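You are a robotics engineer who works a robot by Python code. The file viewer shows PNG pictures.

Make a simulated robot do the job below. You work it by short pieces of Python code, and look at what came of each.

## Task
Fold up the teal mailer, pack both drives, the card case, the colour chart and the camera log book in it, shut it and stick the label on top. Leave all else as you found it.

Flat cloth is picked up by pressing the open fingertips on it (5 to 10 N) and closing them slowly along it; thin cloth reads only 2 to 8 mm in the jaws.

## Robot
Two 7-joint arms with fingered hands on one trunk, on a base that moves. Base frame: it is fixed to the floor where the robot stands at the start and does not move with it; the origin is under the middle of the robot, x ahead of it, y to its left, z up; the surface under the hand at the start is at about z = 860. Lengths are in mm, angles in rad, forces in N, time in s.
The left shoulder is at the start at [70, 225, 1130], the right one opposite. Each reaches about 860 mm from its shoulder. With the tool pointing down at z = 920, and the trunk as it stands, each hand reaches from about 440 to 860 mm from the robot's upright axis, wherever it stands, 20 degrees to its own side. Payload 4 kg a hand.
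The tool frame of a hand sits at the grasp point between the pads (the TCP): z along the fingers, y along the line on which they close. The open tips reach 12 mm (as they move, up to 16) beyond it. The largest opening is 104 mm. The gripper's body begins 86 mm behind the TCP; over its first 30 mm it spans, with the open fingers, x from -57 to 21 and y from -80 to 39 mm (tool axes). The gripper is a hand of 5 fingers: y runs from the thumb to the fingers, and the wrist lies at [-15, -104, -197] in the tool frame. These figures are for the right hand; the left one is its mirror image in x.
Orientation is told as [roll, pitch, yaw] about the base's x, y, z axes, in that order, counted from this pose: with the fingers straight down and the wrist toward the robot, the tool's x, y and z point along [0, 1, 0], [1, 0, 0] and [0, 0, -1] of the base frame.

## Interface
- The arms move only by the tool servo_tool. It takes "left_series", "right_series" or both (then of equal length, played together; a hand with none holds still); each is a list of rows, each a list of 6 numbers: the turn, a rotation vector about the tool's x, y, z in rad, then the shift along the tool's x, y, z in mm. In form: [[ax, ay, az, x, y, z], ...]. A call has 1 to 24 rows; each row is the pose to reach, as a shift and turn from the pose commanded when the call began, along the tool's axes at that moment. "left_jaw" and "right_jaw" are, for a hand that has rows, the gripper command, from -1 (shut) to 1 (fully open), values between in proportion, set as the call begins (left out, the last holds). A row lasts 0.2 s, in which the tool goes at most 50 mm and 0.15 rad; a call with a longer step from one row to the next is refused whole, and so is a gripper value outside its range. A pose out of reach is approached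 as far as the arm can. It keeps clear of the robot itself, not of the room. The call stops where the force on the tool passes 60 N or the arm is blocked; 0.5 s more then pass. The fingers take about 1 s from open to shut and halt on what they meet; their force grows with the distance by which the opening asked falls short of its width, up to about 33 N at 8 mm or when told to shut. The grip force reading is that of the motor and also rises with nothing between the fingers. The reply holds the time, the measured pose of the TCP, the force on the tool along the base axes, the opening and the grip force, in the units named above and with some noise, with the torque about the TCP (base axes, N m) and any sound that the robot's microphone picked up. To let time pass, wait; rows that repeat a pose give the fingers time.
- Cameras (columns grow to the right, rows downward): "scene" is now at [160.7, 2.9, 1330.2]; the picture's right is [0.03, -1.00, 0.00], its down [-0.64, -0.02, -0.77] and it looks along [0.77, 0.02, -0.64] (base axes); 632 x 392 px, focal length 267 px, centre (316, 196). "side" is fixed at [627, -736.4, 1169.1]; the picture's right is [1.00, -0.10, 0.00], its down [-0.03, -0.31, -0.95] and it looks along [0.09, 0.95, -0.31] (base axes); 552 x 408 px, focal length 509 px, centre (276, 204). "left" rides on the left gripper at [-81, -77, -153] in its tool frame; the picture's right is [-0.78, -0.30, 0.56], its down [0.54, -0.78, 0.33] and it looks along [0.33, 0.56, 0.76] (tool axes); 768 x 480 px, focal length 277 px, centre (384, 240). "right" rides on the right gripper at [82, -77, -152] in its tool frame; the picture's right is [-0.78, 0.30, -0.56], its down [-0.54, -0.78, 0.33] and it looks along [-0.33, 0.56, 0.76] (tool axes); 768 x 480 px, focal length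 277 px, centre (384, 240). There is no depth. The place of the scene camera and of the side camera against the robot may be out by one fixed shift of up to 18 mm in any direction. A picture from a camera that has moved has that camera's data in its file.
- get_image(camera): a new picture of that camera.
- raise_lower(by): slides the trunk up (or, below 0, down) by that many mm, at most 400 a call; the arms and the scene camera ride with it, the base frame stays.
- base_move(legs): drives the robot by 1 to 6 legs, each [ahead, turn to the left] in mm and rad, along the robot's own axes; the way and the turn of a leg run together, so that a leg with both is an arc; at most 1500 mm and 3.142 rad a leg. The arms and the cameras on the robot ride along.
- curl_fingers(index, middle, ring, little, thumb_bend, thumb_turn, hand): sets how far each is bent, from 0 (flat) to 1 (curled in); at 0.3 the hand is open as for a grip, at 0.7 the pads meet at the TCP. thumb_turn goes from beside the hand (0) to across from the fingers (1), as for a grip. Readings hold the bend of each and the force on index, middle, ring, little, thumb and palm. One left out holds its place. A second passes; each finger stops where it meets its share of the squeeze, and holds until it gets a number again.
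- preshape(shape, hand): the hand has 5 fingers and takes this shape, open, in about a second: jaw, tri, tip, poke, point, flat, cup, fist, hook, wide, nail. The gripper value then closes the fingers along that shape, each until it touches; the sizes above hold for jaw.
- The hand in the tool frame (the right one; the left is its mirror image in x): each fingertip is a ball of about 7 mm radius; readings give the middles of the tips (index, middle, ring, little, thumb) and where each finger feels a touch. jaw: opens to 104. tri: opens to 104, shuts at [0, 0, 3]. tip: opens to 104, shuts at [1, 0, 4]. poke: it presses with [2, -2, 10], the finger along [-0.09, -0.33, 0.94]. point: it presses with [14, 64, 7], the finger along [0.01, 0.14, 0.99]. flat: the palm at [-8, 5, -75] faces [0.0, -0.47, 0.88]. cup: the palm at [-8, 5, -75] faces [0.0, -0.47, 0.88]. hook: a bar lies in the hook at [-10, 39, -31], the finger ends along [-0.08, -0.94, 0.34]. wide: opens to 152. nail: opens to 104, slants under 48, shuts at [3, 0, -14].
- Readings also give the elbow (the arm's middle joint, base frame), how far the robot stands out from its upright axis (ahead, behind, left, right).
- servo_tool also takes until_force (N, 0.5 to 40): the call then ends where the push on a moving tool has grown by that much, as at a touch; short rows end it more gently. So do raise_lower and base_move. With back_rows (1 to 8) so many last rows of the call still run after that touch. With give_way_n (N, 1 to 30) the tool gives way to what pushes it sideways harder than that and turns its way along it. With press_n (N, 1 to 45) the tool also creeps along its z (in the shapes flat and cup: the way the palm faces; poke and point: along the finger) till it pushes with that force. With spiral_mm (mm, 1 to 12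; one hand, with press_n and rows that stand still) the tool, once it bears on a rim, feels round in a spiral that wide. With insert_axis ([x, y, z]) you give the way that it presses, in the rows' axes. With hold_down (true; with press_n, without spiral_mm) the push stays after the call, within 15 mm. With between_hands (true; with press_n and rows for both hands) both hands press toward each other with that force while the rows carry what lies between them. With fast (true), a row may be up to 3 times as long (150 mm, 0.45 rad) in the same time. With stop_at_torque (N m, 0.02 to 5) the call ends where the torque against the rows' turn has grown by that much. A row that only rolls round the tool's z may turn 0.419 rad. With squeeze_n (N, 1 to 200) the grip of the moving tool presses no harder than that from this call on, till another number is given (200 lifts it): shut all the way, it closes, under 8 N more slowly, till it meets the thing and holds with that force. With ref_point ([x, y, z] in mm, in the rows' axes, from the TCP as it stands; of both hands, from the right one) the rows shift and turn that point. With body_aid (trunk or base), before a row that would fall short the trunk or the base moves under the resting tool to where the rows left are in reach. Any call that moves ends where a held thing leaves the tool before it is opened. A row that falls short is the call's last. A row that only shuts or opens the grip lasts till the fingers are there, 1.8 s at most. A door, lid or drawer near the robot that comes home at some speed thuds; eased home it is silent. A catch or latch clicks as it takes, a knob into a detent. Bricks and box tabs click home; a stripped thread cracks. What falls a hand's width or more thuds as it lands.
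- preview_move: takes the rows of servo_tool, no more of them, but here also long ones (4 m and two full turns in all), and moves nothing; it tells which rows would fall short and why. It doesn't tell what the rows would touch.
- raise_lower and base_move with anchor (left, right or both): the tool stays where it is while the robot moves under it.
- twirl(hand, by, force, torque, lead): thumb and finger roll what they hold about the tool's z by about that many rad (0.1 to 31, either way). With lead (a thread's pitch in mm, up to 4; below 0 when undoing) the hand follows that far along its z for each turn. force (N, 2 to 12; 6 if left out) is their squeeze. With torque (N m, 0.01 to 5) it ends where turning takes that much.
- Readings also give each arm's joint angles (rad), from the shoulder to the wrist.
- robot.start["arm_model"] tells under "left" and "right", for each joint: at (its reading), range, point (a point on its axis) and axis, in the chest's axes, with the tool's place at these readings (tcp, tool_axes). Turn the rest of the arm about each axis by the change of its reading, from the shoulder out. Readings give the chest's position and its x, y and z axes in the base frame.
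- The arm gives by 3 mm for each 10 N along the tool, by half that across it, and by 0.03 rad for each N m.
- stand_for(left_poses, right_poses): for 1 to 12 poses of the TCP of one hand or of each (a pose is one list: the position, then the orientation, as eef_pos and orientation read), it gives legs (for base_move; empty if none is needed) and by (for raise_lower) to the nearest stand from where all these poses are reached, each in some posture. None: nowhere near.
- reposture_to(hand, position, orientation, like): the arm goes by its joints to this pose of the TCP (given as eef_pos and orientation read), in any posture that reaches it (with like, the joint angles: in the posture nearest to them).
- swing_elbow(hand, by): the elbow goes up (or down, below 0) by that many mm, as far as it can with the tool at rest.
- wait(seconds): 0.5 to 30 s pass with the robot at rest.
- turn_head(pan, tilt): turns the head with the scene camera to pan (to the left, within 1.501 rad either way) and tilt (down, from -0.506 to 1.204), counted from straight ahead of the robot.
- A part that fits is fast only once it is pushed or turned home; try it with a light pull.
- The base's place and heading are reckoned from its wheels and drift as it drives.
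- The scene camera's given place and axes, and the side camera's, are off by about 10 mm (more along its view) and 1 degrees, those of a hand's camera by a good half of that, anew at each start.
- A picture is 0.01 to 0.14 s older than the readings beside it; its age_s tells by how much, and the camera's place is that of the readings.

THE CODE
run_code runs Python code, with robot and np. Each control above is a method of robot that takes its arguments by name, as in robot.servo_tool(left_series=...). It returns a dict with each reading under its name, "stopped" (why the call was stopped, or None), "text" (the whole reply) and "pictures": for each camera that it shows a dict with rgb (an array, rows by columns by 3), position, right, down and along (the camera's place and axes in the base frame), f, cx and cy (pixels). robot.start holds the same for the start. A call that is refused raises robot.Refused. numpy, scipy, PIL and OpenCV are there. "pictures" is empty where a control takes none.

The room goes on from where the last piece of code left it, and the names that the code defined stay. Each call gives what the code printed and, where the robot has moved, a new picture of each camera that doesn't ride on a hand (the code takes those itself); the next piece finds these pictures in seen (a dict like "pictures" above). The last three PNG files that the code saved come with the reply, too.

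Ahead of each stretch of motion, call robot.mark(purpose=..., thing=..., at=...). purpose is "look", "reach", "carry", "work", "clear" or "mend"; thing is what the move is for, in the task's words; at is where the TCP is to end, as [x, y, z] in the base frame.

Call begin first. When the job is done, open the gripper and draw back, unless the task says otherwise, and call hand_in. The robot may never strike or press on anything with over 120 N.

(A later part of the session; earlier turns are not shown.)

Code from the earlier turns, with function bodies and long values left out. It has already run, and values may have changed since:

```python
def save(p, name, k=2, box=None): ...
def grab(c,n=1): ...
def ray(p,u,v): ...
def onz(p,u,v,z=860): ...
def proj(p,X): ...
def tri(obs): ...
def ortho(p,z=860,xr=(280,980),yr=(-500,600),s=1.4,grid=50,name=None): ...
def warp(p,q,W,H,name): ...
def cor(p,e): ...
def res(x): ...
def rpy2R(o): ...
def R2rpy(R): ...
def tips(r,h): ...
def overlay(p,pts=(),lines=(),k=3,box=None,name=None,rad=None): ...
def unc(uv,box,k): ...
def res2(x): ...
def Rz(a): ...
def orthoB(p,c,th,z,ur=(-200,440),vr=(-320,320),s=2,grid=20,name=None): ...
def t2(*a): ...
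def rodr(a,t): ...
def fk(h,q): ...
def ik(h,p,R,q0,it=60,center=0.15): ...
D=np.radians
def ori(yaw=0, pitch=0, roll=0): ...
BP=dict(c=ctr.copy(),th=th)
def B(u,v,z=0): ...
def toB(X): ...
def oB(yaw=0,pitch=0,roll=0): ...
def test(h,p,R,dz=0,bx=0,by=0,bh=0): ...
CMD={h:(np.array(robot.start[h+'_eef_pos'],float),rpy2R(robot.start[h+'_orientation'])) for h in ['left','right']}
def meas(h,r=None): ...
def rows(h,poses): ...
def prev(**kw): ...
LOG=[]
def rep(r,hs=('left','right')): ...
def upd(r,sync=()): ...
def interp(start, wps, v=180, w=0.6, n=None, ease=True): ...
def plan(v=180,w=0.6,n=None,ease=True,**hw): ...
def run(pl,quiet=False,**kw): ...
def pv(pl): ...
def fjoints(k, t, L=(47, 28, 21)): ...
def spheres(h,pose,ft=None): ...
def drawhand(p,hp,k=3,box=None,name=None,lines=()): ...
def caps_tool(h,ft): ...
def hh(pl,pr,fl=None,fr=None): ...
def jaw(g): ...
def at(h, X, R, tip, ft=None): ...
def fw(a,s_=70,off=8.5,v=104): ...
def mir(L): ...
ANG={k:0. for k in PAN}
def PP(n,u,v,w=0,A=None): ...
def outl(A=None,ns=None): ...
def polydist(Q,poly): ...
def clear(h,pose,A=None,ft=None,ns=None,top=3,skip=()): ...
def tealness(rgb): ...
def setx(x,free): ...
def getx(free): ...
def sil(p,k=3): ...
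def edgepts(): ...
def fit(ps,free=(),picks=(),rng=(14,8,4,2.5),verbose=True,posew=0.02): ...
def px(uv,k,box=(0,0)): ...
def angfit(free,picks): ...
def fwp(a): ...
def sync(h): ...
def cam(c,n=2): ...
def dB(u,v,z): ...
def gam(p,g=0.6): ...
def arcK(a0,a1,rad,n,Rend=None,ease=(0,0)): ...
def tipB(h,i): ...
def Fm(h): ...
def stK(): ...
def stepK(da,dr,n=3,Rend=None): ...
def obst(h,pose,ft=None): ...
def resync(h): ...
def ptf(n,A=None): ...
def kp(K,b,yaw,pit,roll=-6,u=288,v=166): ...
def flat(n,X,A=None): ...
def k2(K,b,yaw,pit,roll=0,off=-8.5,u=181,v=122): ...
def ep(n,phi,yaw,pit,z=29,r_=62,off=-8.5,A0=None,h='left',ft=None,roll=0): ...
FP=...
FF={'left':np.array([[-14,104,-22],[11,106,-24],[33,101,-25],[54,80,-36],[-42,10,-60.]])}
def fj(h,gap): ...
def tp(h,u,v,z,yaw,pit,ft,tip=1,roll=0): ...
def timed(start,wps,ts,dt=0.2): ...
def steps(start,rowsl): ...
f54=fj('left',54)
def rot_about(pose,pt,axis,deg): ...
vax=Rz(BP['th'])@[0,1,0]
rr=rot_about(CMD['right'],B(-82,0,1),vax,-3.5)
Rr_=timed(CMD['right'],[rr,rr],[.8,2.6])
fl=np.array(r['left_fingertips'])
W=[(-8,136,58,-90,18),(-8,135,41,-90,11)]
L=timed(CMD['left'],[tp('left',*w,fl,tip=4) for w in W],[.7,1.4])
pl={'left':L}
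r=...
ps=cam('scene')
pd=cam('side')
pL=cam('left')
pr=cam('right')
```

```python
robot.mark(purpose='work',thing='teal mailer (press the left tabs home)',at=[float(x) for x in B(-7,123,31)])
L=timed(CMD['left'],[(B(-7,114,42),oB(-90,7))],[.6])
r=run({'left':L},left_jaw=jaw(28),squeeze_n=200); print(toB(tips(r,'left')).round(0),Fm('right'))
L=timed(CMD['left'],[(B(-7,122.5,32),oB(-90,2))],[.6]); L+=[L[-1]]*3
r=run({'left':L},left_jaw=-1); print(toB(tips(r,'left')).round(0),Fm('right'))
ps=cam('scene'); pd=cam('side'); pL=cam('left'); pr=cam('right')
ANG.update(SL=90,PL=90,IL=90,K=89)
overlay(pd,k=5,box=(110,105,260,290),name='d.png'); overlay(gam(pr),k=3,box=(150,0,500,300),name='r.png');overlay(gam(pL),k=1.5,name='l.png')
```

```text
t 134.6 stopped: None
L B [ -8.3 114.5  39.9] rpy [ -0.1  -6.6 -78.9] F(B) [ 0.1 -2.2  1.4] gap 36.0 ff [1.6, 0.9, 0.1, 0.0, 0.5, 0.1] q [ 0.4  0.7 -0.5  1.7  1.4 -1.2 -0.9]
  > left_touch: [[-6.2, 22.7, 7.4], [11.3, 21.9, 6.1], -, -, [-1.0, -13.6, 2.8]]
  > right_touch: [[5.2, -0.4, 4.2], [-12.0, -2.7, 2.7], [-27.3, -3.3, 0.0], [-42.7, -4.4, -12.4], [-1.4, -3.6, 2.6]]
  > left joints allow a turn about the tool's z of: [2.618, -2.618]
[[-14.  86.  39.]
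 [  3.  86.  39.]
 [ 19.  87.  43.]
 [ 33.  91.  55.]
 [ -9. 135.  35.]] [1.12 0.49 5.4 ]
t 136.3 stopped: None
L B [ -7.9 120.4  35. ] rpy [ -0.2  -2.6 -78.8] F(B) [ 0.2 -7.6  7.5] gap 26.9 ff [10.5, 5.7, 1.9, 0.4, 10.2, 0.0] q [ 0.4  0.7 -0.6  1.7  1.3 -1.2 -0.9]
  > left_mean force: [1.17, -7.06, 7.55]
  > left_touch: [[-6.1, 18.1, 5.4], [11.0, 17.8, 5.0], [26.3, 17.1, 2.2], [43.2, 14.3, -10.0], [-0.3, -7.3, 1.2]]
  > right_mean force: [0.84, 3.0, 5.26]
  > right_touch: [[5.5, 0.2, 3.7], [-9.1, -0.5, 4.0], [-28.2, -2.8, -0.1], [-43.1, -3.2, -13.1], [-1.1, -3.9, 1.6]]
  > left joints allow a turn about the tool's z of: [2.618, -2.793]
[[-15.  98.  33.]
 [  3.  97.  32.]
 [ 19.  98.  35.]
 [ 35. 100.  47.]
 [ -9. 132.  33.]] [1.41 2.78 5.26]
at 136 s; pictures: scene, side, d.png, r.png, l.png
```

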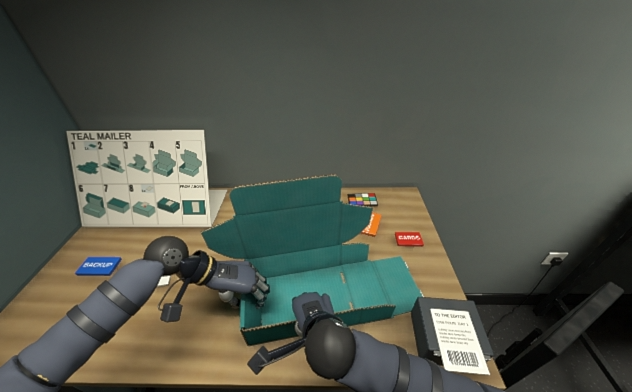

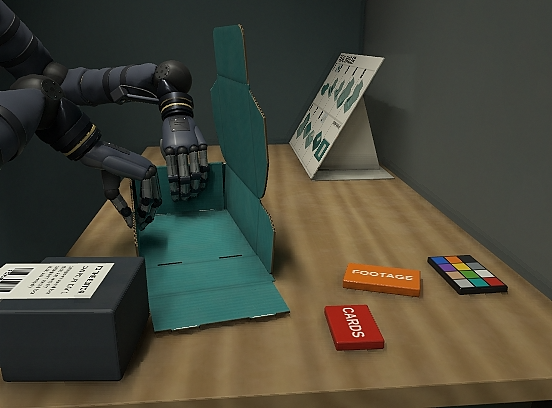

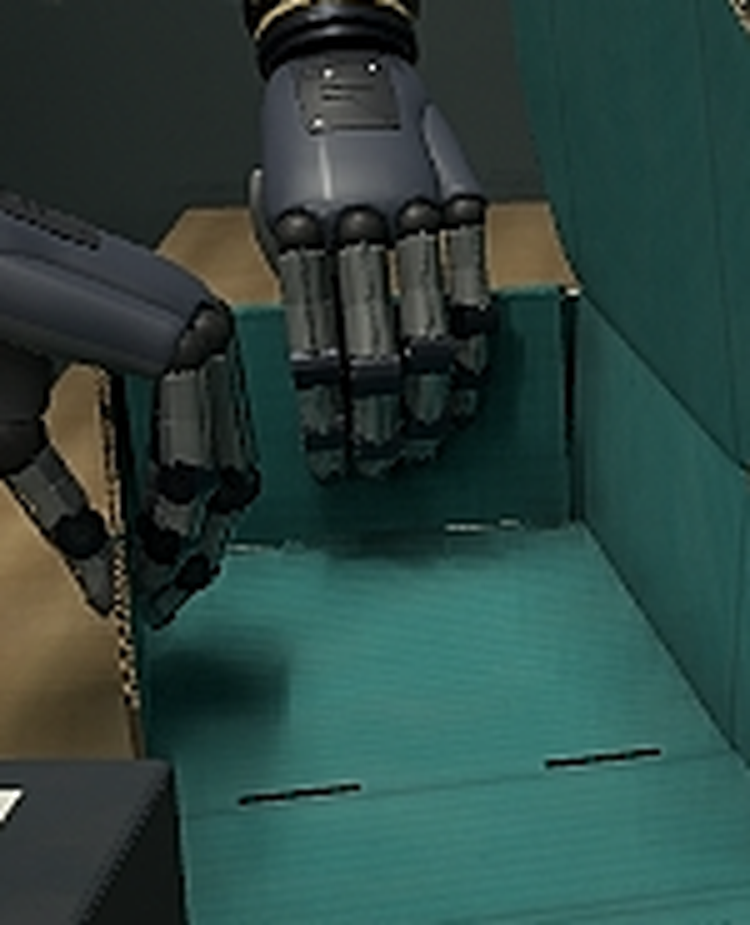

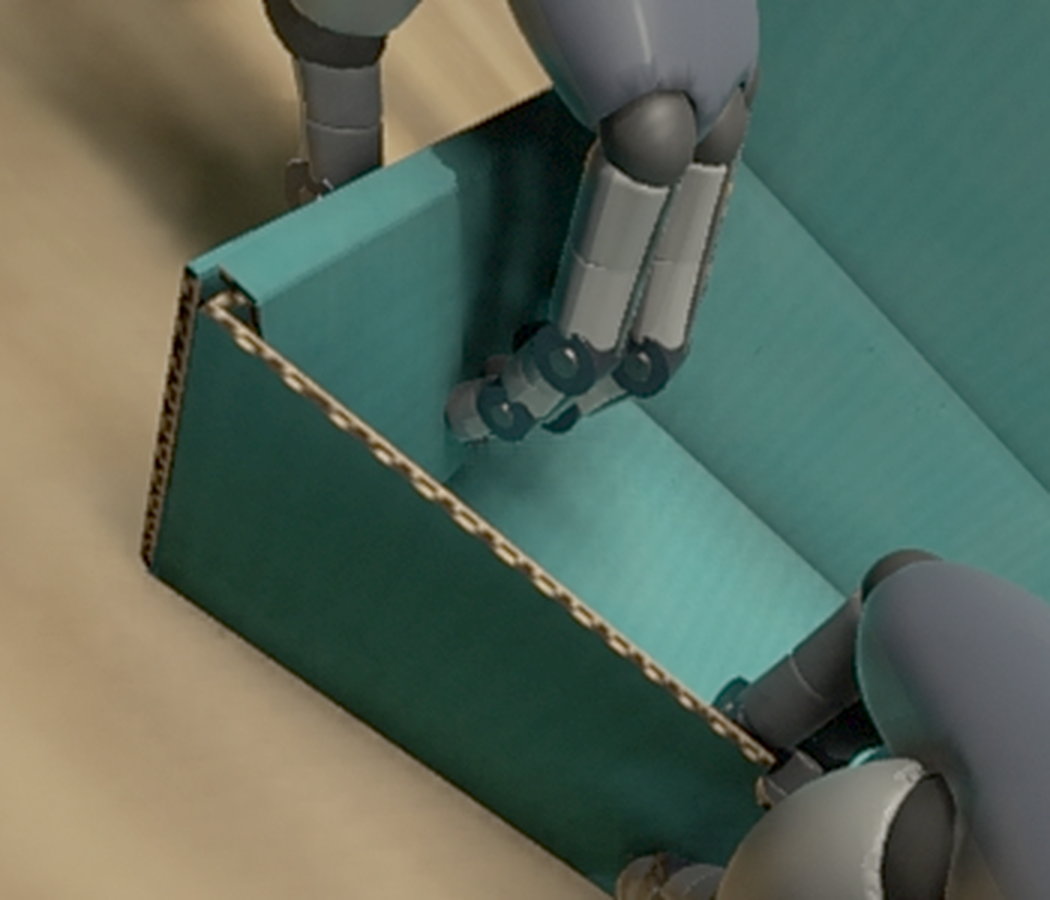

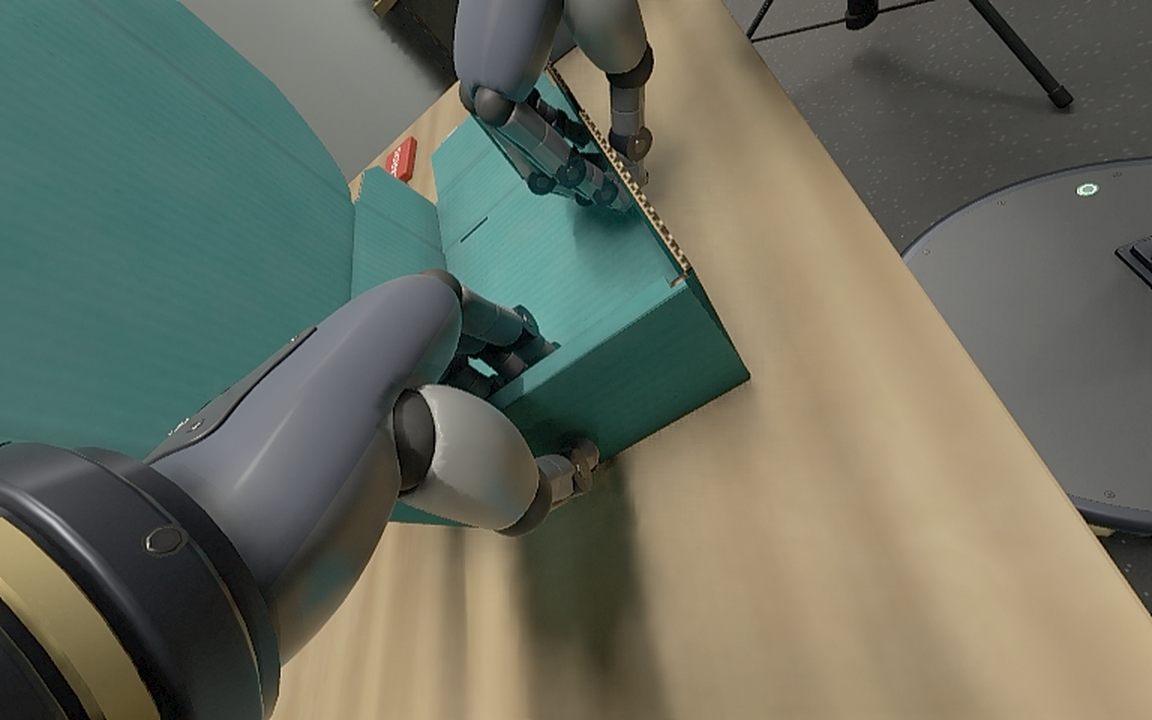

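```python
L=timed(CMD['left'],[(B(-7,121.5,37.5),oB(-90,2))],[.4]); L+=[L[-1]]*3
r=run({'left':L}); print(toB(tips(r,'left')).round(0),Fm('right'),r['left_bend'])
ps=cam('scene'); pd=cam('side'); pL=cam('left'); pr=cam('right')
overlay(pd,k=5,box=(110,105,260,290),name='d.png'); overlay(gam(pr),k=3,box=(150,0,500,300),name='r.png');overlay(gam(ps),k=5,box=(200,240,340,360),name='s.png')
```

```text
t 137.8 stopped: None
L B [ -8.2 124.4  33.4] rpy [ -0.5  -1.8 -78.6] F(B) [0.6 3.5 0.3] gap 16.1 ff [11.2, 4.5, 0.1, 0.1, 19.1, 0.0] q [ 0.4  0.7 -0.6  1.7  1.3 -1.2 -0.9]
  > left_mean force: [0.32, -1.21, 0.27]
  > left_touch: [[-6.6, 8.1, 2.0], [11.3, 7.1, 2.3], -, -, [-1.0, -0.4, -0.6]]
  > right_mean force: [0.37, 0.93, 6.06]
  > right_touch: [[5.6, -0.4, 4.0], [-8.8, -0.9, 3.9], [-28.2, -3.0, -0.4], [-43.1, -4.0, -12.8], [-0.7, -3.1, 2.1]]
  > left joints allow a turn about the tool's z of: [2.618, -2.618]
[[-15. 113.  31.]
 [  2. 111.  32.]
 [ 20. 109.  36.]
 [ 35. 110.  46.]
 [ -9. 130.  33.]] [0.55 0.84 6.06] [0.68, 0.67, 0.65, 0.65, 0.66, 1.0]
at 138 s; pictures: scene, side, d.png, r.png, s.png
```

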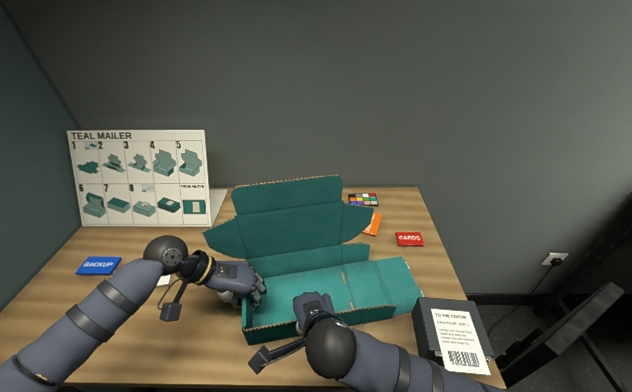

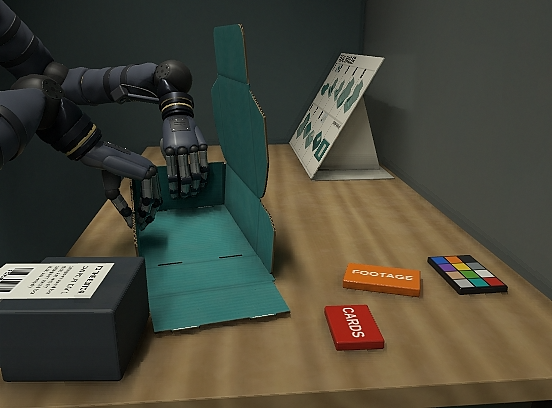

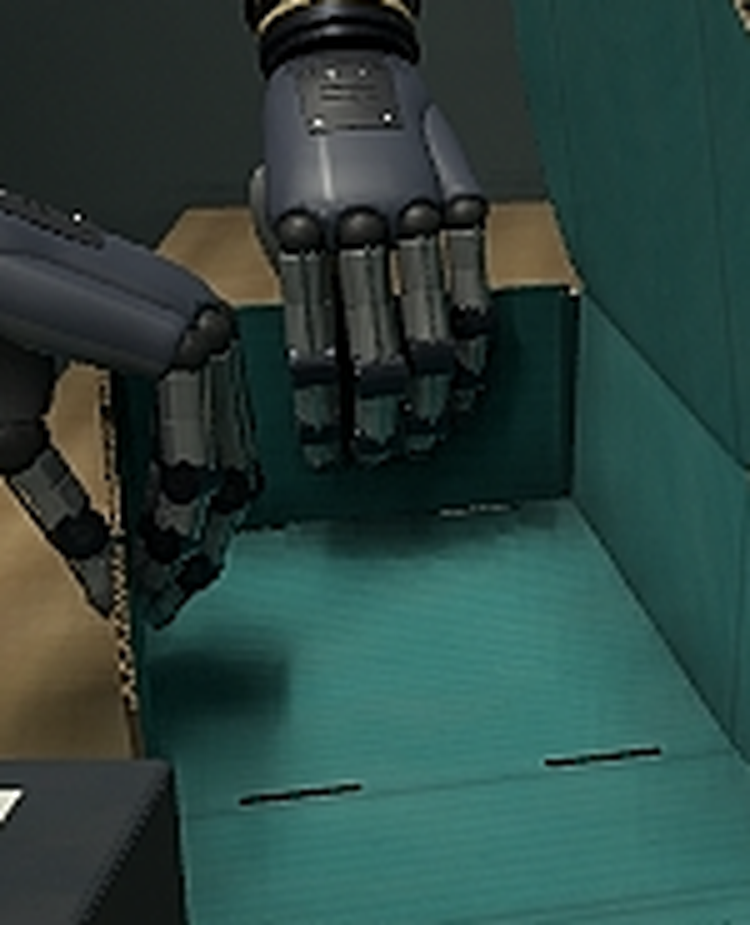

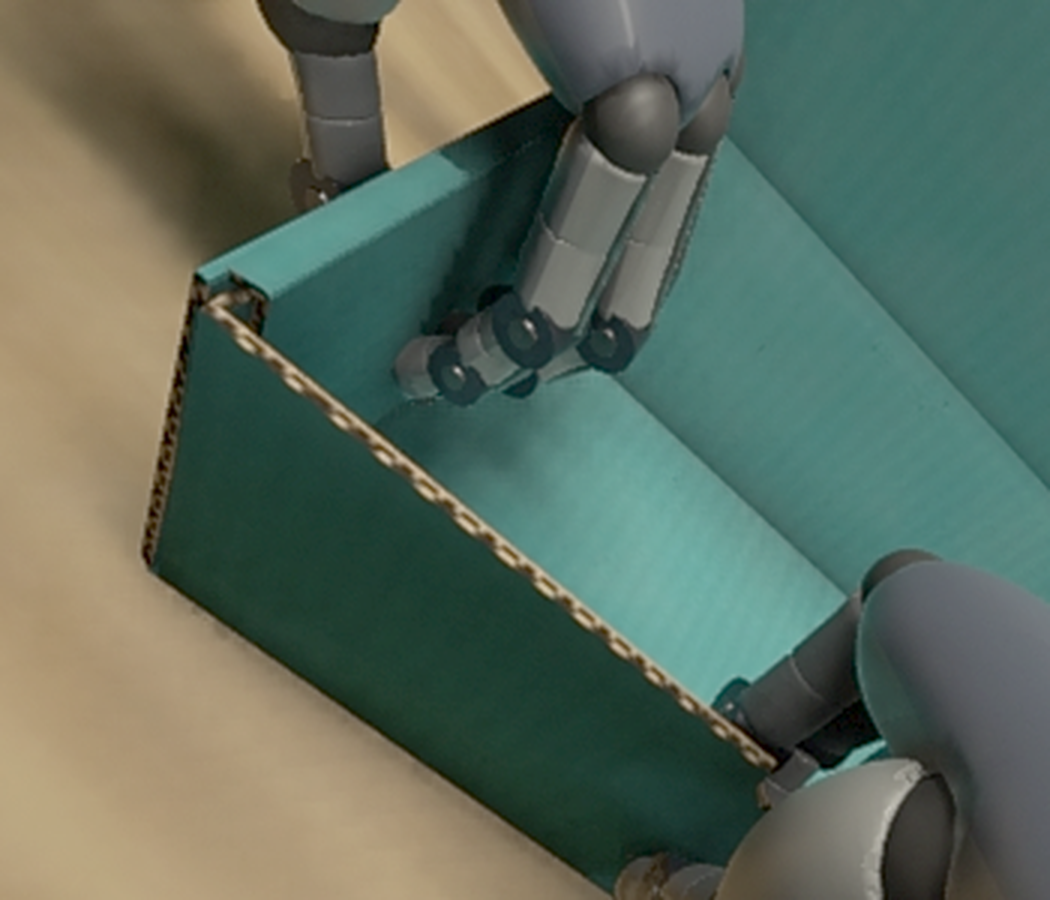

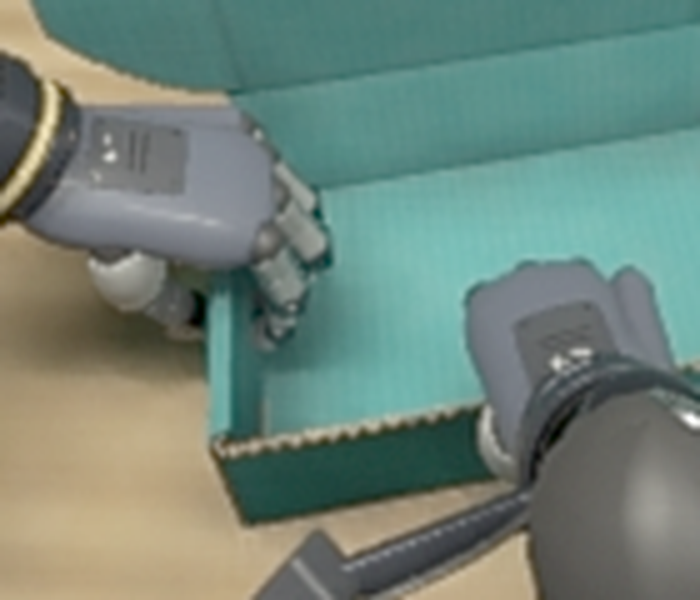

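```python
print([k for k in r.keys() if not k.startswith(('left','right'))])
r=upd(robot.wait(seconds=0.5)); rep(r); print(toB(tips(r,'left')).round(1),r['left_bend'])
ps=cam('scene'); pd=cam('side'); pL=cam('left'); pr=cam('right')
overlay(pd,k=8,box=(140,170,250,280),name='d.png'); overlay(gam(pr),k=5,box=(180,20,380,200),name='r.png');overlay(gam(ps),k=8,box=(220,260,320,360),name='s.png')
```

```text
['stopped', 'text', 'time_s', 'trunk travel left (down, up)', 'robot x, y, heading', 'stands out', 'chest position', 'chest axes', 'head pan, tilt', 'pictures']
t 138.3 stopped: None
L B [ -8.  124.1  33.9] rpy [ -0.3  -1.8 -78.7] F(B) [0.7 2.4 0.2] gap 11.7 ff [13.3, 7.3, 1.1, 2.2, 26.3, 0.1] q [ 0.4  0.7 -0.6  1.7  1.3 -1.2 -0.9]
R B [-83.5  -1.7  31.5] rpy [ 0.1 -3.8 16.3] F(B) [-0.1 -1.4  5.8] gap 0.0 ff [18.9, 5.5, 5.2, 2.1, 30.6, 0.0] q [ 0.4  0.3 -1.2  2.  -0.1 -1.4  0.9]
  > left_mean force: [0.58, 3.3, -0.29]
  > left_touch: [[-6.9, 8.4, 2.6], [11.1, 8.4, 2.7], [26.2, 7.4, -0.9], [42.7, 7.4, -11.6], [-1.3, -1.9, 1.1]]
  > right_mean force: [0.65, -1.09, 6.28]
  > right_touch: [[5.8, 0.4, 3.8], [-9.0, -1.0, 4.0], [-27.4, -2.9, 0.5], [-42.5, -3.6, -13.5], [-1.3, -4.4, 2.3]]
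[[-14.8 112.9  31.4]
 [  3.1 111.7  30.9]
 [ 19.2 109.9  34.3]
 [ 35.  111.6  45.5]
 [ -9.1 129.4  33.6]] [0.68, 0.67, 0.66, 0.67, 0.67, 1.0]
at 138 s; pictures: scene, side, d.png, r.png, s.png
```

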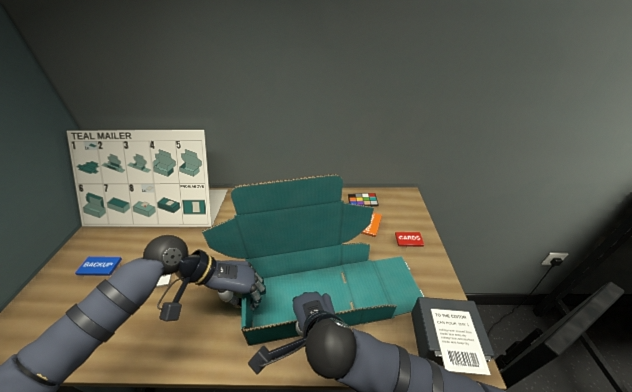

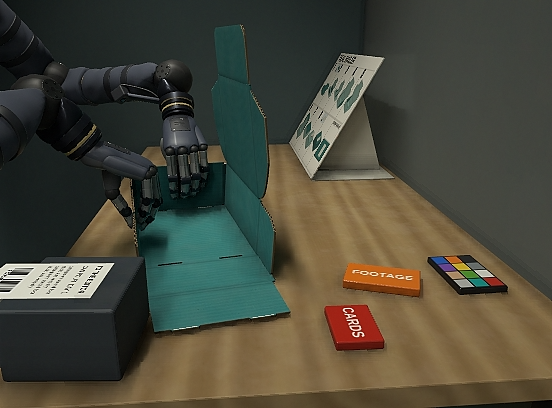

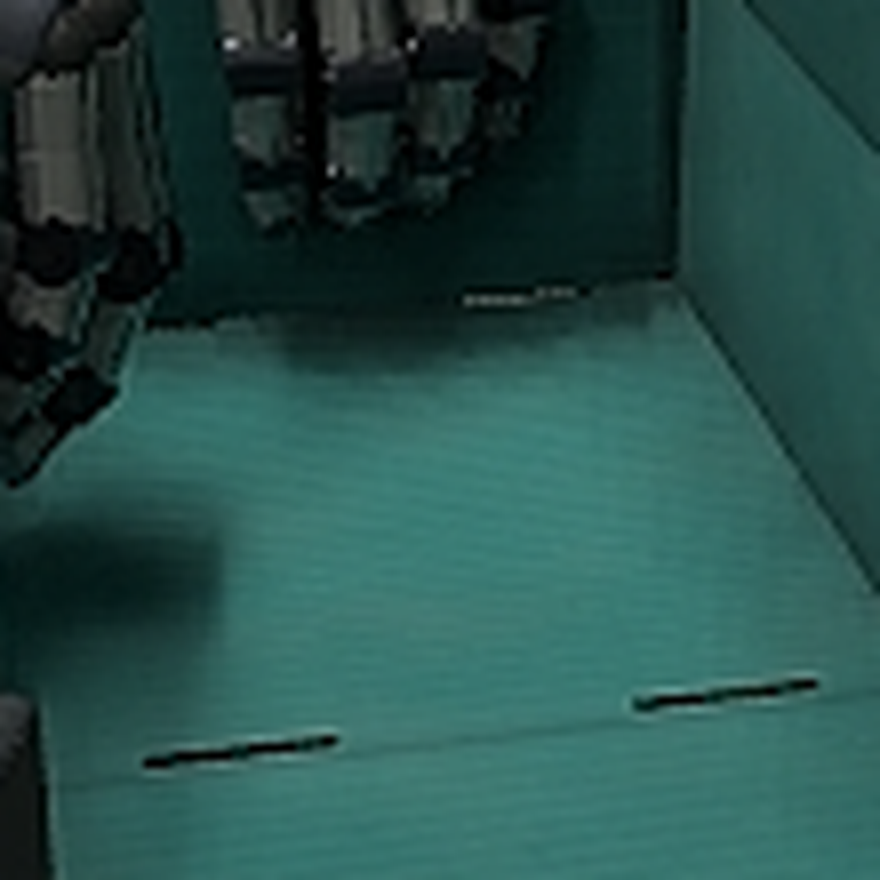

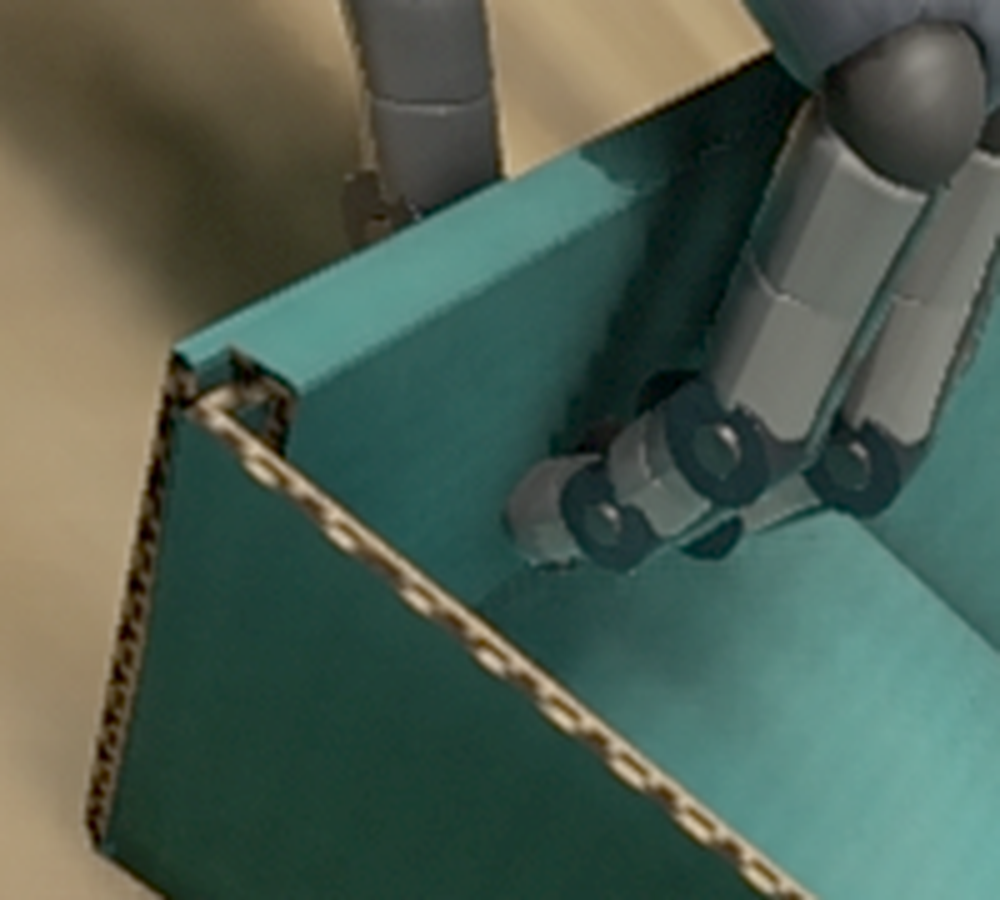

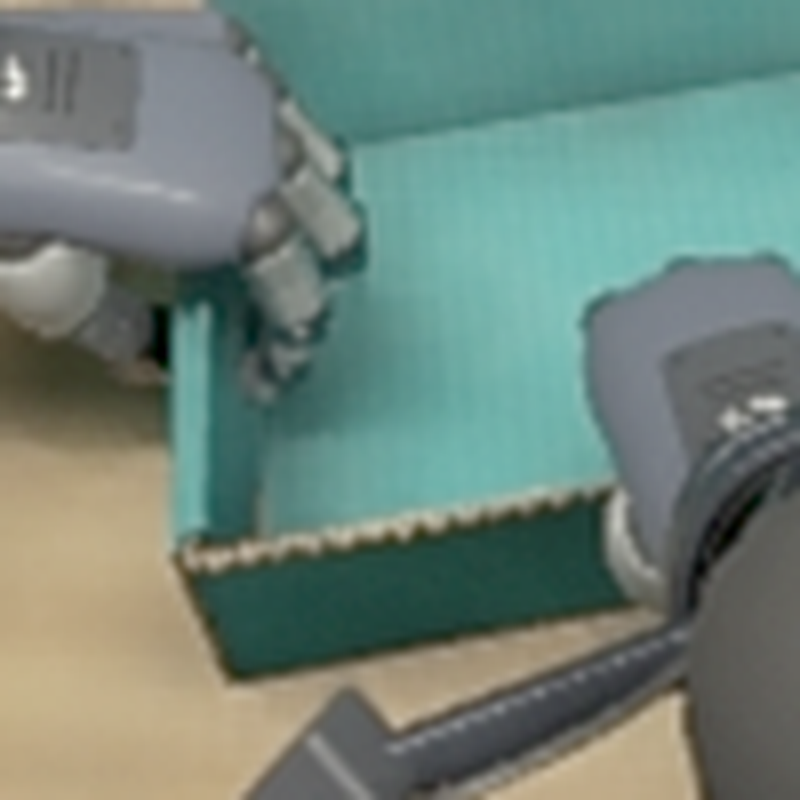

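```python
ks=set()
for l in LOG:
    for k in l.keys():
        if k not in ks: ks.add(k)
print([k for k in ks if not k.startswith(('left_','right_'))])
for l in LOG:
    for w in ('click','thud','sound','heard','snap'):
        if w in l['text'].lower(): print(l.get('time_s'),[x for x in l['text'].split('\n') if w in x.lower()])
print(LOG[-2]['text'])
pd=cam('side',6); ps=cam('scene',6)
ANG.update(K=89.5)
fit([ps,pd,pL],['K','lid'])
def tabl(n,sg): return [[PP(n,su*29,sg*296.5),PP(n,su*29,sg*299.5),PP(n,su*58,sg*299.5),PP(n,su*58,sg*296.5)] for su in (1,-1)]
def slotl(sg): return [[B(su*28,sg*118.5,2),B(su*28,sg*122.5,2),B(su*59,sg*122.5,2),B(su*59,sg*118.5,2),B(su*28,sg*118.5,2)] for su in (1,-1)]
overlay(gam(pd),lines=slotl(-1)+[[B(-75,119.5,2),B(20,119.5,2)]],k=10,box=(150,190,250,280),name='d.png'); overlay(gam(pd),k=20,box=(180,195,235,220),name='d2.png')
```

```text
['trunk travel left (down, up)', 'chest position', 'stands out', 'stopped', "right joints allow a turn about the tool's z of", 'text', "left joints allow a turn about the tool's z of", 'robot x, y, heading', 'head pan, tilt', 'chest axes', 'time_s']
time_s: 137.8
left_eef_pos: [530.6, 172.4, 893.4]
left_orientation: [-0.009, -0.032, -1.371]
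left_wrist_force: [-0.1, 3.5, 0.3]
left_mean force: [0.32, -1.21, 0.27]
left_wrist_torque: [-0.05, 0.02, 0.01]
left_finger_gap: 16.1
left_finger_force: 31.7
left_shape: jaw
left_bend: [0.68, 0.67, 0.65, 0.65, 0.66, 1.0]
left_finger forces: [11.2, 4.5, 0.1, 0.1, 19.1, 0.0]
left_fingertips: [[-6.8, 11.7, 2.9], [10.4, 12.9, 2.2], [27.7, 15.1, -2.8], [43.1, 14.8, -12.8], [-1.1, -5.3, 0.1]]
left_touch: [[-6.6, 8.1, 2.0], [11.3, 7.1, 2.3], -, -, [-1.0, -0.4, -0.6]]
left_joint angles: [0.384, 0.71, -0.571, 1.738, 1.312, -1.23, -0.89]
left_elbow: [252.8, 430.7, 1068.7]
right_eef_pos: [481.4, 33.9, 891.5]
right_orientation: [0.001, -0.067, 0.285]
right_wrist_force: [0.8, -2.3, 7.3]
right_mean force: [0.37, 0.93, 6.06]
right_wrist_torque: [0.07, 0.03, 0.09]
right_finger_gap: 0.0
right_finger_force: 32.5
right_shape: jaw
right_bend: [0.7, 0.71, 0.71, 0.72, 0.69, 1.0]
right_finger forces: [18.9, 5.6, 4.9, 1.8, 30.8, 0.0]
right_fingertips: [[5.9, 4.5, 4.1], [-10.4, 3.4, 4.0], [-27.6, 0.4, -0.4], [-42.0, 0.4, -13.9], [-1.2, -7.7, 1.5]]
right_touch: [[5.6, -0.4, 4.0], [-8.8, -0.9, 3.9], [-28.2, -3.0, -0.4], [-43.1, -4.0, -12.8], [-0.7, -3.1, 2.1]]
right_joint angles: [0.414, 0.286, -1.162, 1.983, -0.073, -1.442, 0.949]
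right_elbow: [275.6, -301.4, 1011.3]
left joints allow a turn about the tool's z of: [2.618, -2.618]
trunk travel left (down, up): [-795.0, 145.0]
robot x, y, heading: [71.3, -2.5, -0.002]
stands out: [526.0, 270.0, 513.0, 367.0]
chest position: [69.5, 2.0, 1302.3]
chest axes: [[1.0, 0.0, 0.0002], [0.0, 1.0, -0.0005], [-0.0002, 0.0005, 1.0]]
head pan, tilt: [0.026, 0.695]
fit [561.3  50.3  11.1] {'K': 86.1, 'lid': 8.3} n [162, 186, 173] med 0.55 picks []
at 138 s; pictures: d.png, d2.png
```

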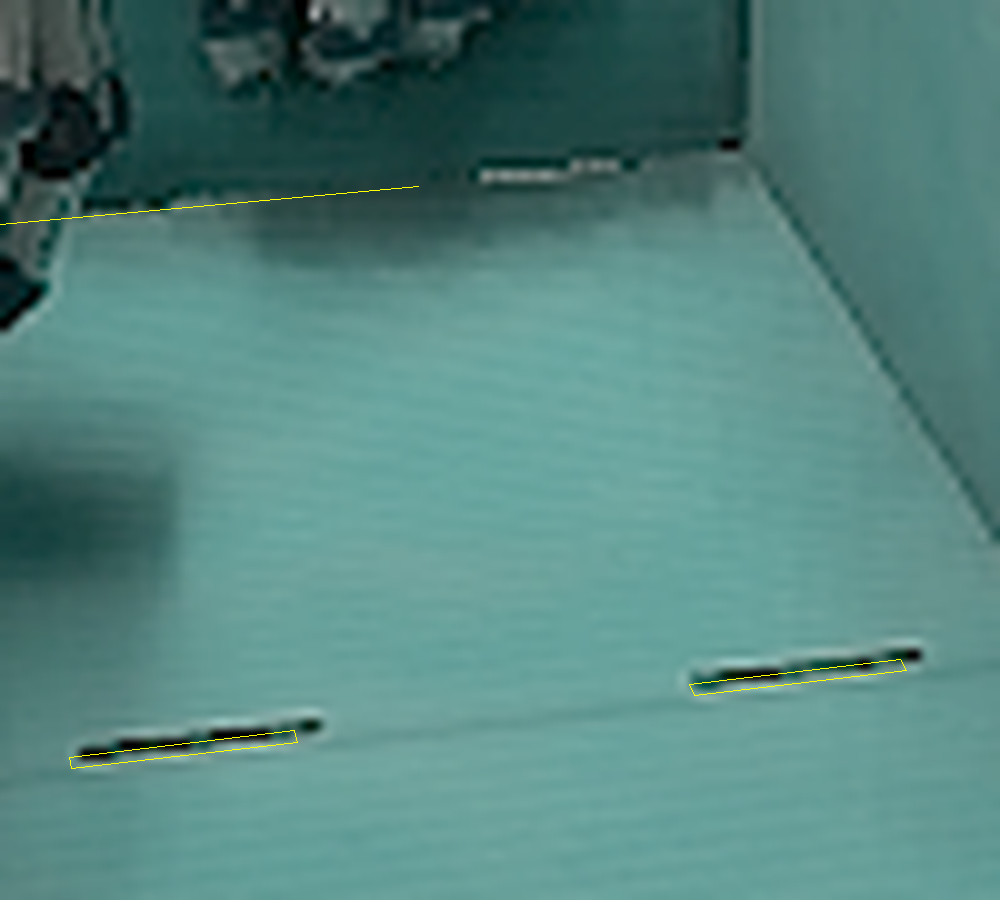

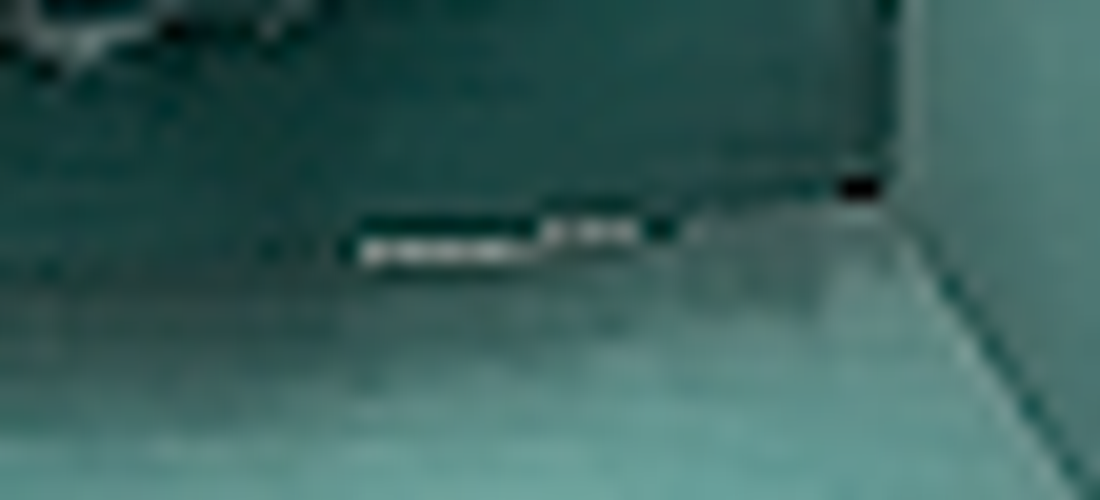

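```python
print(toB(CMD['left'][0]))
c=CMD['left']
L=timed(c,[(c[0]+dB(0,1.0,-10) if False else c[0]+Rz(BP['th'])@[0,1.5,-10],oB(-90,-3))],[.8]); L+=[L[-1]]*2
r=run({'left':L}); print(toB(tips(r,'left')).round(1),Fm('right'),r['left_bend'])
pd=cam('side',4); ps=cam('scene',4); pr=cam('right')
overlay(gam(pd),k=10,box=(150,150,250,230),name='d.png'); overlay(gam(pr),k=5,box=(180,20,380,200),name='r.png');overlay(gam(ps),k=8,box=(220,260,320,360),name='s.png')
```

```text
[ -5.44 122.77  37.5 ]
!! lag left [-0.   1.4  7.3]
t 139.6 stopped: None
L B [ -5.2 125.6  34.8] rpy [  0.2   3.  -79.1] F(B) [ 0.2  2.5 15.9] gap 11.4 ff [15.1, 8.7, 1.0, 1.1, 29.1, 0.0] q [ 0.4  0.7 -0.6  1.7  1.2 -1.3 -0.8]
  > left_mean force: [-0.03, 2.85, 16.02]
  > left_touch: [[-6.6, 7.6, 2.2], [10.9, 7.2, 3.2], [27.2, 6.9, -0.9], [42.9, 6.6, -12.5], [-0.4, -1.9, 0.2]]
  > right_mean force: [3.29, -0.06, 5.23]
  > right_touch: [[5.6, -0.4, 4.4], [-9.2, -0.9, 4.2], [-27.7, -3.0, 0.4], [-42.0, -3.7, -12.5], [-1.6, -3.7, 2.0]]
  > left joints allow a turn about the tool's z of: [2.793, -2.793]
[[-11.4 114.8  31. ]
 [  6.  113.8  32. ]
 [ 22.2 112.3  36.5]
 [ 35.4 112.9  46.7]
 [ -6.3 131.7  34.2]] [ 3.22 -0.69  5.23] [0.68, 0.68, 0.67, 0.68, 0.67, 1.0]
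at 140 s; pictures: scene, side, d.png, r.png, s.png
```

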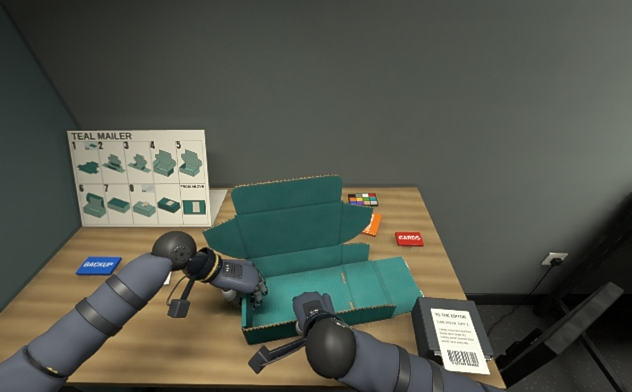

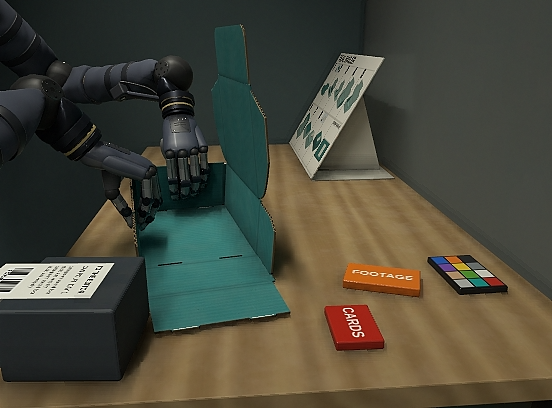

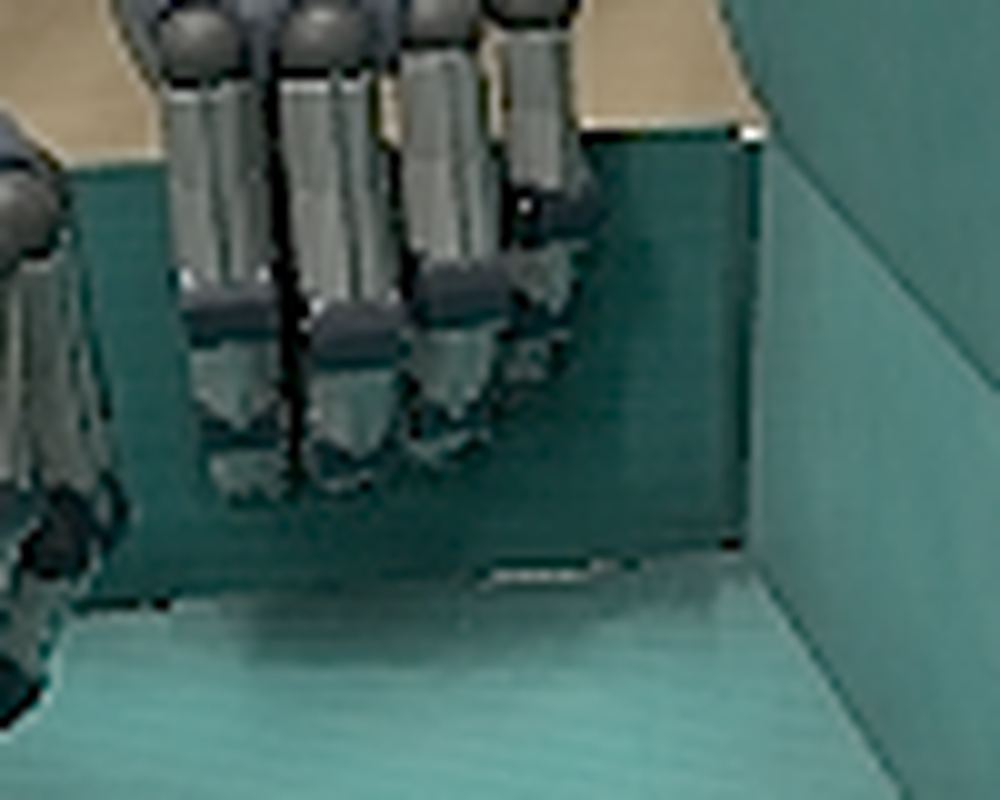

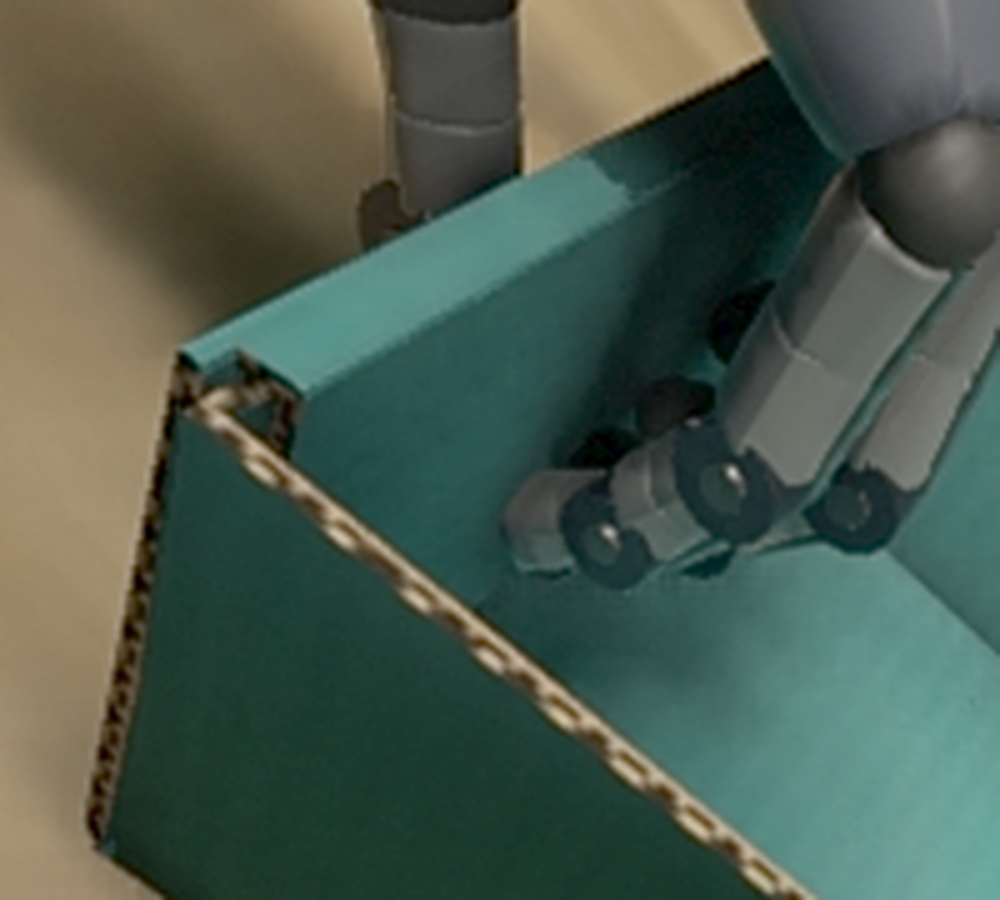

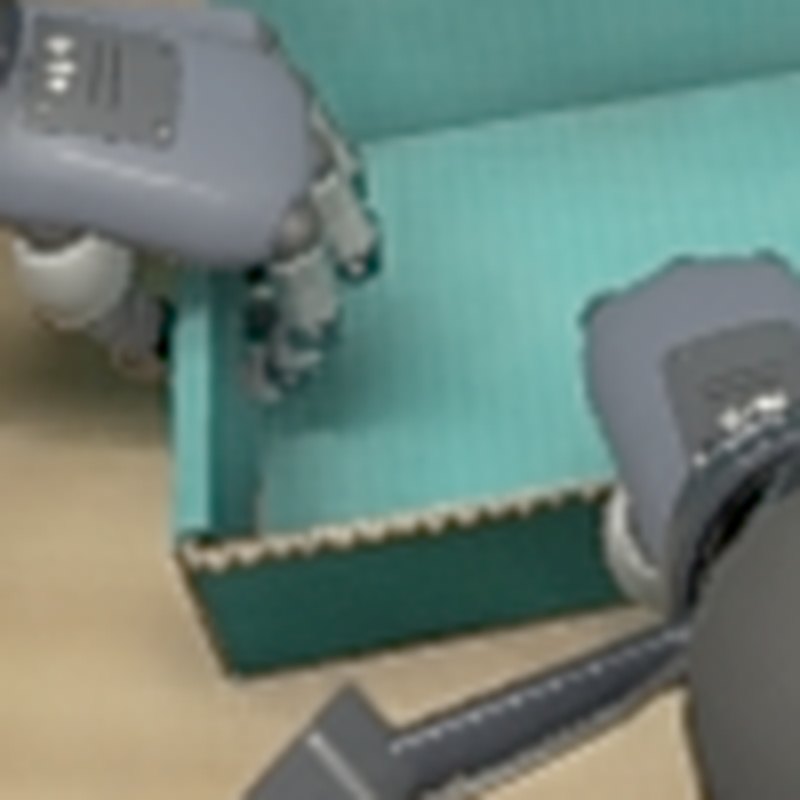

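```python
BPa=dict(c=BP['c'].copy(),th=BP['th']); LB=(toB(CMD['left'][0]),Rz(-BP['th'])@CMD['left'][1]); LM=toB(meas('left')[0]); print(LB[0],LM)
FPR=FP*[-1,1,1]
def epr(n,phi,yaw,pit=15,**k): return ep(n,phi,yaw,pit,h='right',ft=FPR,**k)
BP.update(c=np.array([625.,115]),th=0.0); ANG.update(K=87,lid=8,F=90,eKL=90,eFL=90)
Lh=(B(*LB[0]),LB[1])
q,e,mg,pts=test('left',*Lh,dz=170,bx=72,by=-2); print('Lhold',q.round(2),round(mg,2),obst('left',Lh))
for n,seq in (('eKR',((0,98),(30,95),(60,88),(90,79),(115,70),(142,62))),('eFR',((0,72),(30,72),(60,74),(90,75),(115,76),(143,78)))):
    for phi,yaw in seq:
        p,A=epr(n,phi,yaw,r_=61,z=29 if n=='eKR' else 25,A0={**ANG,'eKR':92})
        q,e,mg,pts=test('right',*p,dz=170,bx=72,by=-2); print(n,phi,toB(p[0]).round(),round(mg,2),clear('right',p,A,FPR,top=1,skip=['ix3']),obst('right',p,FPR)[0],hh(Lh,p,None,FPR)[0])
for w in [(-10,-316,25,85,12),(-10,-250,25,85,12),(-10,-114,152,90,18)]:
    p=tp('right',*w,FF['right']); q,e,mg,pts=test('right',*p,dz=170,bx=72,by=-2); print(w,q.round(2),round(mg,2),obst('right',p,FF['right']))
BP.update(BPa)
```

```text
[ -5.44 124.27  27.5 ] [ -5.2  125.62  34.8 ]
Lhold [ 0.82  0.71 -0.93  1.23  1.6  -1.29 -1.32] 0.72 [(133, 'log', 'th2'), (191, 'cardbase', 'lt3')]
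eKR 0 [ 115. -243.   13.] 0.3 [(-1, 'eKR', 'ix2')] (31, 'footage', 'rg2') 256
eKR 30 [  80. -240.   15.] 0.0 [(-1, 'eKR', 'ix2')] (46, 'footage', 'lt2') 246
eKR 60 [  47. -223.   16.] 0.77 [(0, 'eKR', 'ix2')] (68, 'disp', 'cam') 224
eKR 90 [  25. -194.   17.] 0.87 [(0, 'eKR', 'ix2')] (57, 'disp', 'cam') 195
eKR 115 [  17. -167.   17.] 0.92 [(1, 'eKR', 'ix2')] (79, 'disp', 'cam') 168
eKR 142 [  23. -141.   16.] 0.91 [(1, 'eKR', 'ix2')] (78, 'disp', 'wrist') 145
eFR 0 [ -96. -247.   10.] 0.79 [(-2, 'eFR', 'ix2')] (11, 'disp', 'th1') 262
eFR 30 [ -64. -243.   10.] 0.9 [(-1, 'eFR', 'ix2')] (16, 'disp', 'th1') 251
eFR 60 [ -37. -224.   10.] 1.02 [(0, 'eFR', 'ix2')] (39, 'disp', 'arm') 229
eFR 90 [ -23. -194.   10.] 1.02 [(0, 'eFR', 'ix2')] (49, 'disp', 'arm') 199
eFR 115 [ -24. -168.   10.] 0.97 [(0, 'eFR', 'ix2')] (56, 'disp', 'arm') 172
eFR 143 [ -37. -142.   10.] 0.94 [(0, 'eFR', 'ix2')] (61, 'disp', 'wrist') 149
(-10, -316, 25, 85, 12) [ 0.6   0.73 -0.66  1.03  1.81 -1.33 -1.66] 0.68 [(20, 'disp', 'th3'), (49, 'label', 'th3')]
(-10, -250, 25, 85, 12) [ 0.6   0.7  -0.74  1.17  1.78 -1.2  -1.51] 0.8 [(25, 'disp', 'th3'), (34, 'label', 'cam')]
(-10, -114, 152, 90, 18) [ 0.78  0.6  -0.84  1.42  1.77 -1.17 -1.17] 0.83 [(128, 'disp', 'th1'), (133, 'label', 'cam')]
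at 140 s; pictures: none, as the robot has not moved
```

```python
R0=CMD['right']; L0=CMD['left']
NB=dict(c=np.array([620.,150]),th=D(-3))
l1=(B(LB[0][0],LB[0][1]+.5,35.5),L0[1])
BP.update(NB); dR=Rz(NB['th']-BPa['th'])
l2=(B(LB[0][0],LB[0][1]+.5,35.5),dR@L0[1]); l3=(B(LB[0][0],LB[0][1],27.5),dR@L0[1])
r1=(R0[0]+[0,0,8],R0[1]); r2=(R0[0]+[-3,-5,78],R0[1]); r3=(B(-40,-235,125),oB(50,10)); r4=(B(105,-295,48),oB(93,15))
L=timed(L0,[l1,l1,l2,l3,l3],[.6,1.0,2.8,3.4,4.0]); Rr_=timed(R0,[r1,r2,r3,r4],[.5,1.2,2.4,4.0])
print(steps(L0,L),steps(R0,Rr_))
f50=fj('right',50)
for i in range(4,20,2):
    f_=np.clip((np.linalg.norm(L[i][0][:2]-l1[0][:2]))/np.linalg.norm(l2[0][:2]-l1[0][:2]),0,1)
    BP.update(c=BPa['c']+(NB['c']-BPa['c'])*f_,th=BPa['th']+(NB['th']-BPa['th'])*f_)
    print(i,clear('right',Rr_[i],None,f50,top=1),obst('right',Rr_[i],f50)[0])
BP.update(NB)
pl={'left':L,'right':Rr_}; ok=pv(pl)
```

```text
Traceback (most recent call last):
  File "code77", line 7, in <module>
    r1=(R0[0]+[0,0,8],R0[1]); r2=(R0[0]+[-3,-5,78],R0[1]); r3=(B(-40,-235,125),oB(50,10)); r4=(B(105,-295,48),oB(93,15))
                                                                               ~~^^^^^^^
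  File "code8", line 36, in oB
    def oB(yaw=0,pitch=0,roll=0): return ori(yaw+np.degrees(BP['th']),pitch,roll)
                                         ~~~^^^^^^^^^^^^^^^^^^^^^^^^^^^^^^^^^^^^^
  File "code8", line 32, in ori
    return Rz(D(yaw))@Rot.from_euler('y',-D(pitch)).as_matrix()@Rot.from_euler('x',D(roll)).as_matrix()@R0
           ~~~~~~~~~~~~~~~~~~~~~~~~~~~~~~~~~~~~~~~~~~~~~~~~~~~~~~~~~~~~~~~~~~~~~~~~~~~~~~~~~~~~~~~~~~~~^~~
ValueError: setting an array element with a sequence. The requested array has an inhomogeneous shape after 2 dimensions. The detected shape was (2, 3) + inhomogeneous part.
at 140 s; pictures: none, as the robot has not moved
```

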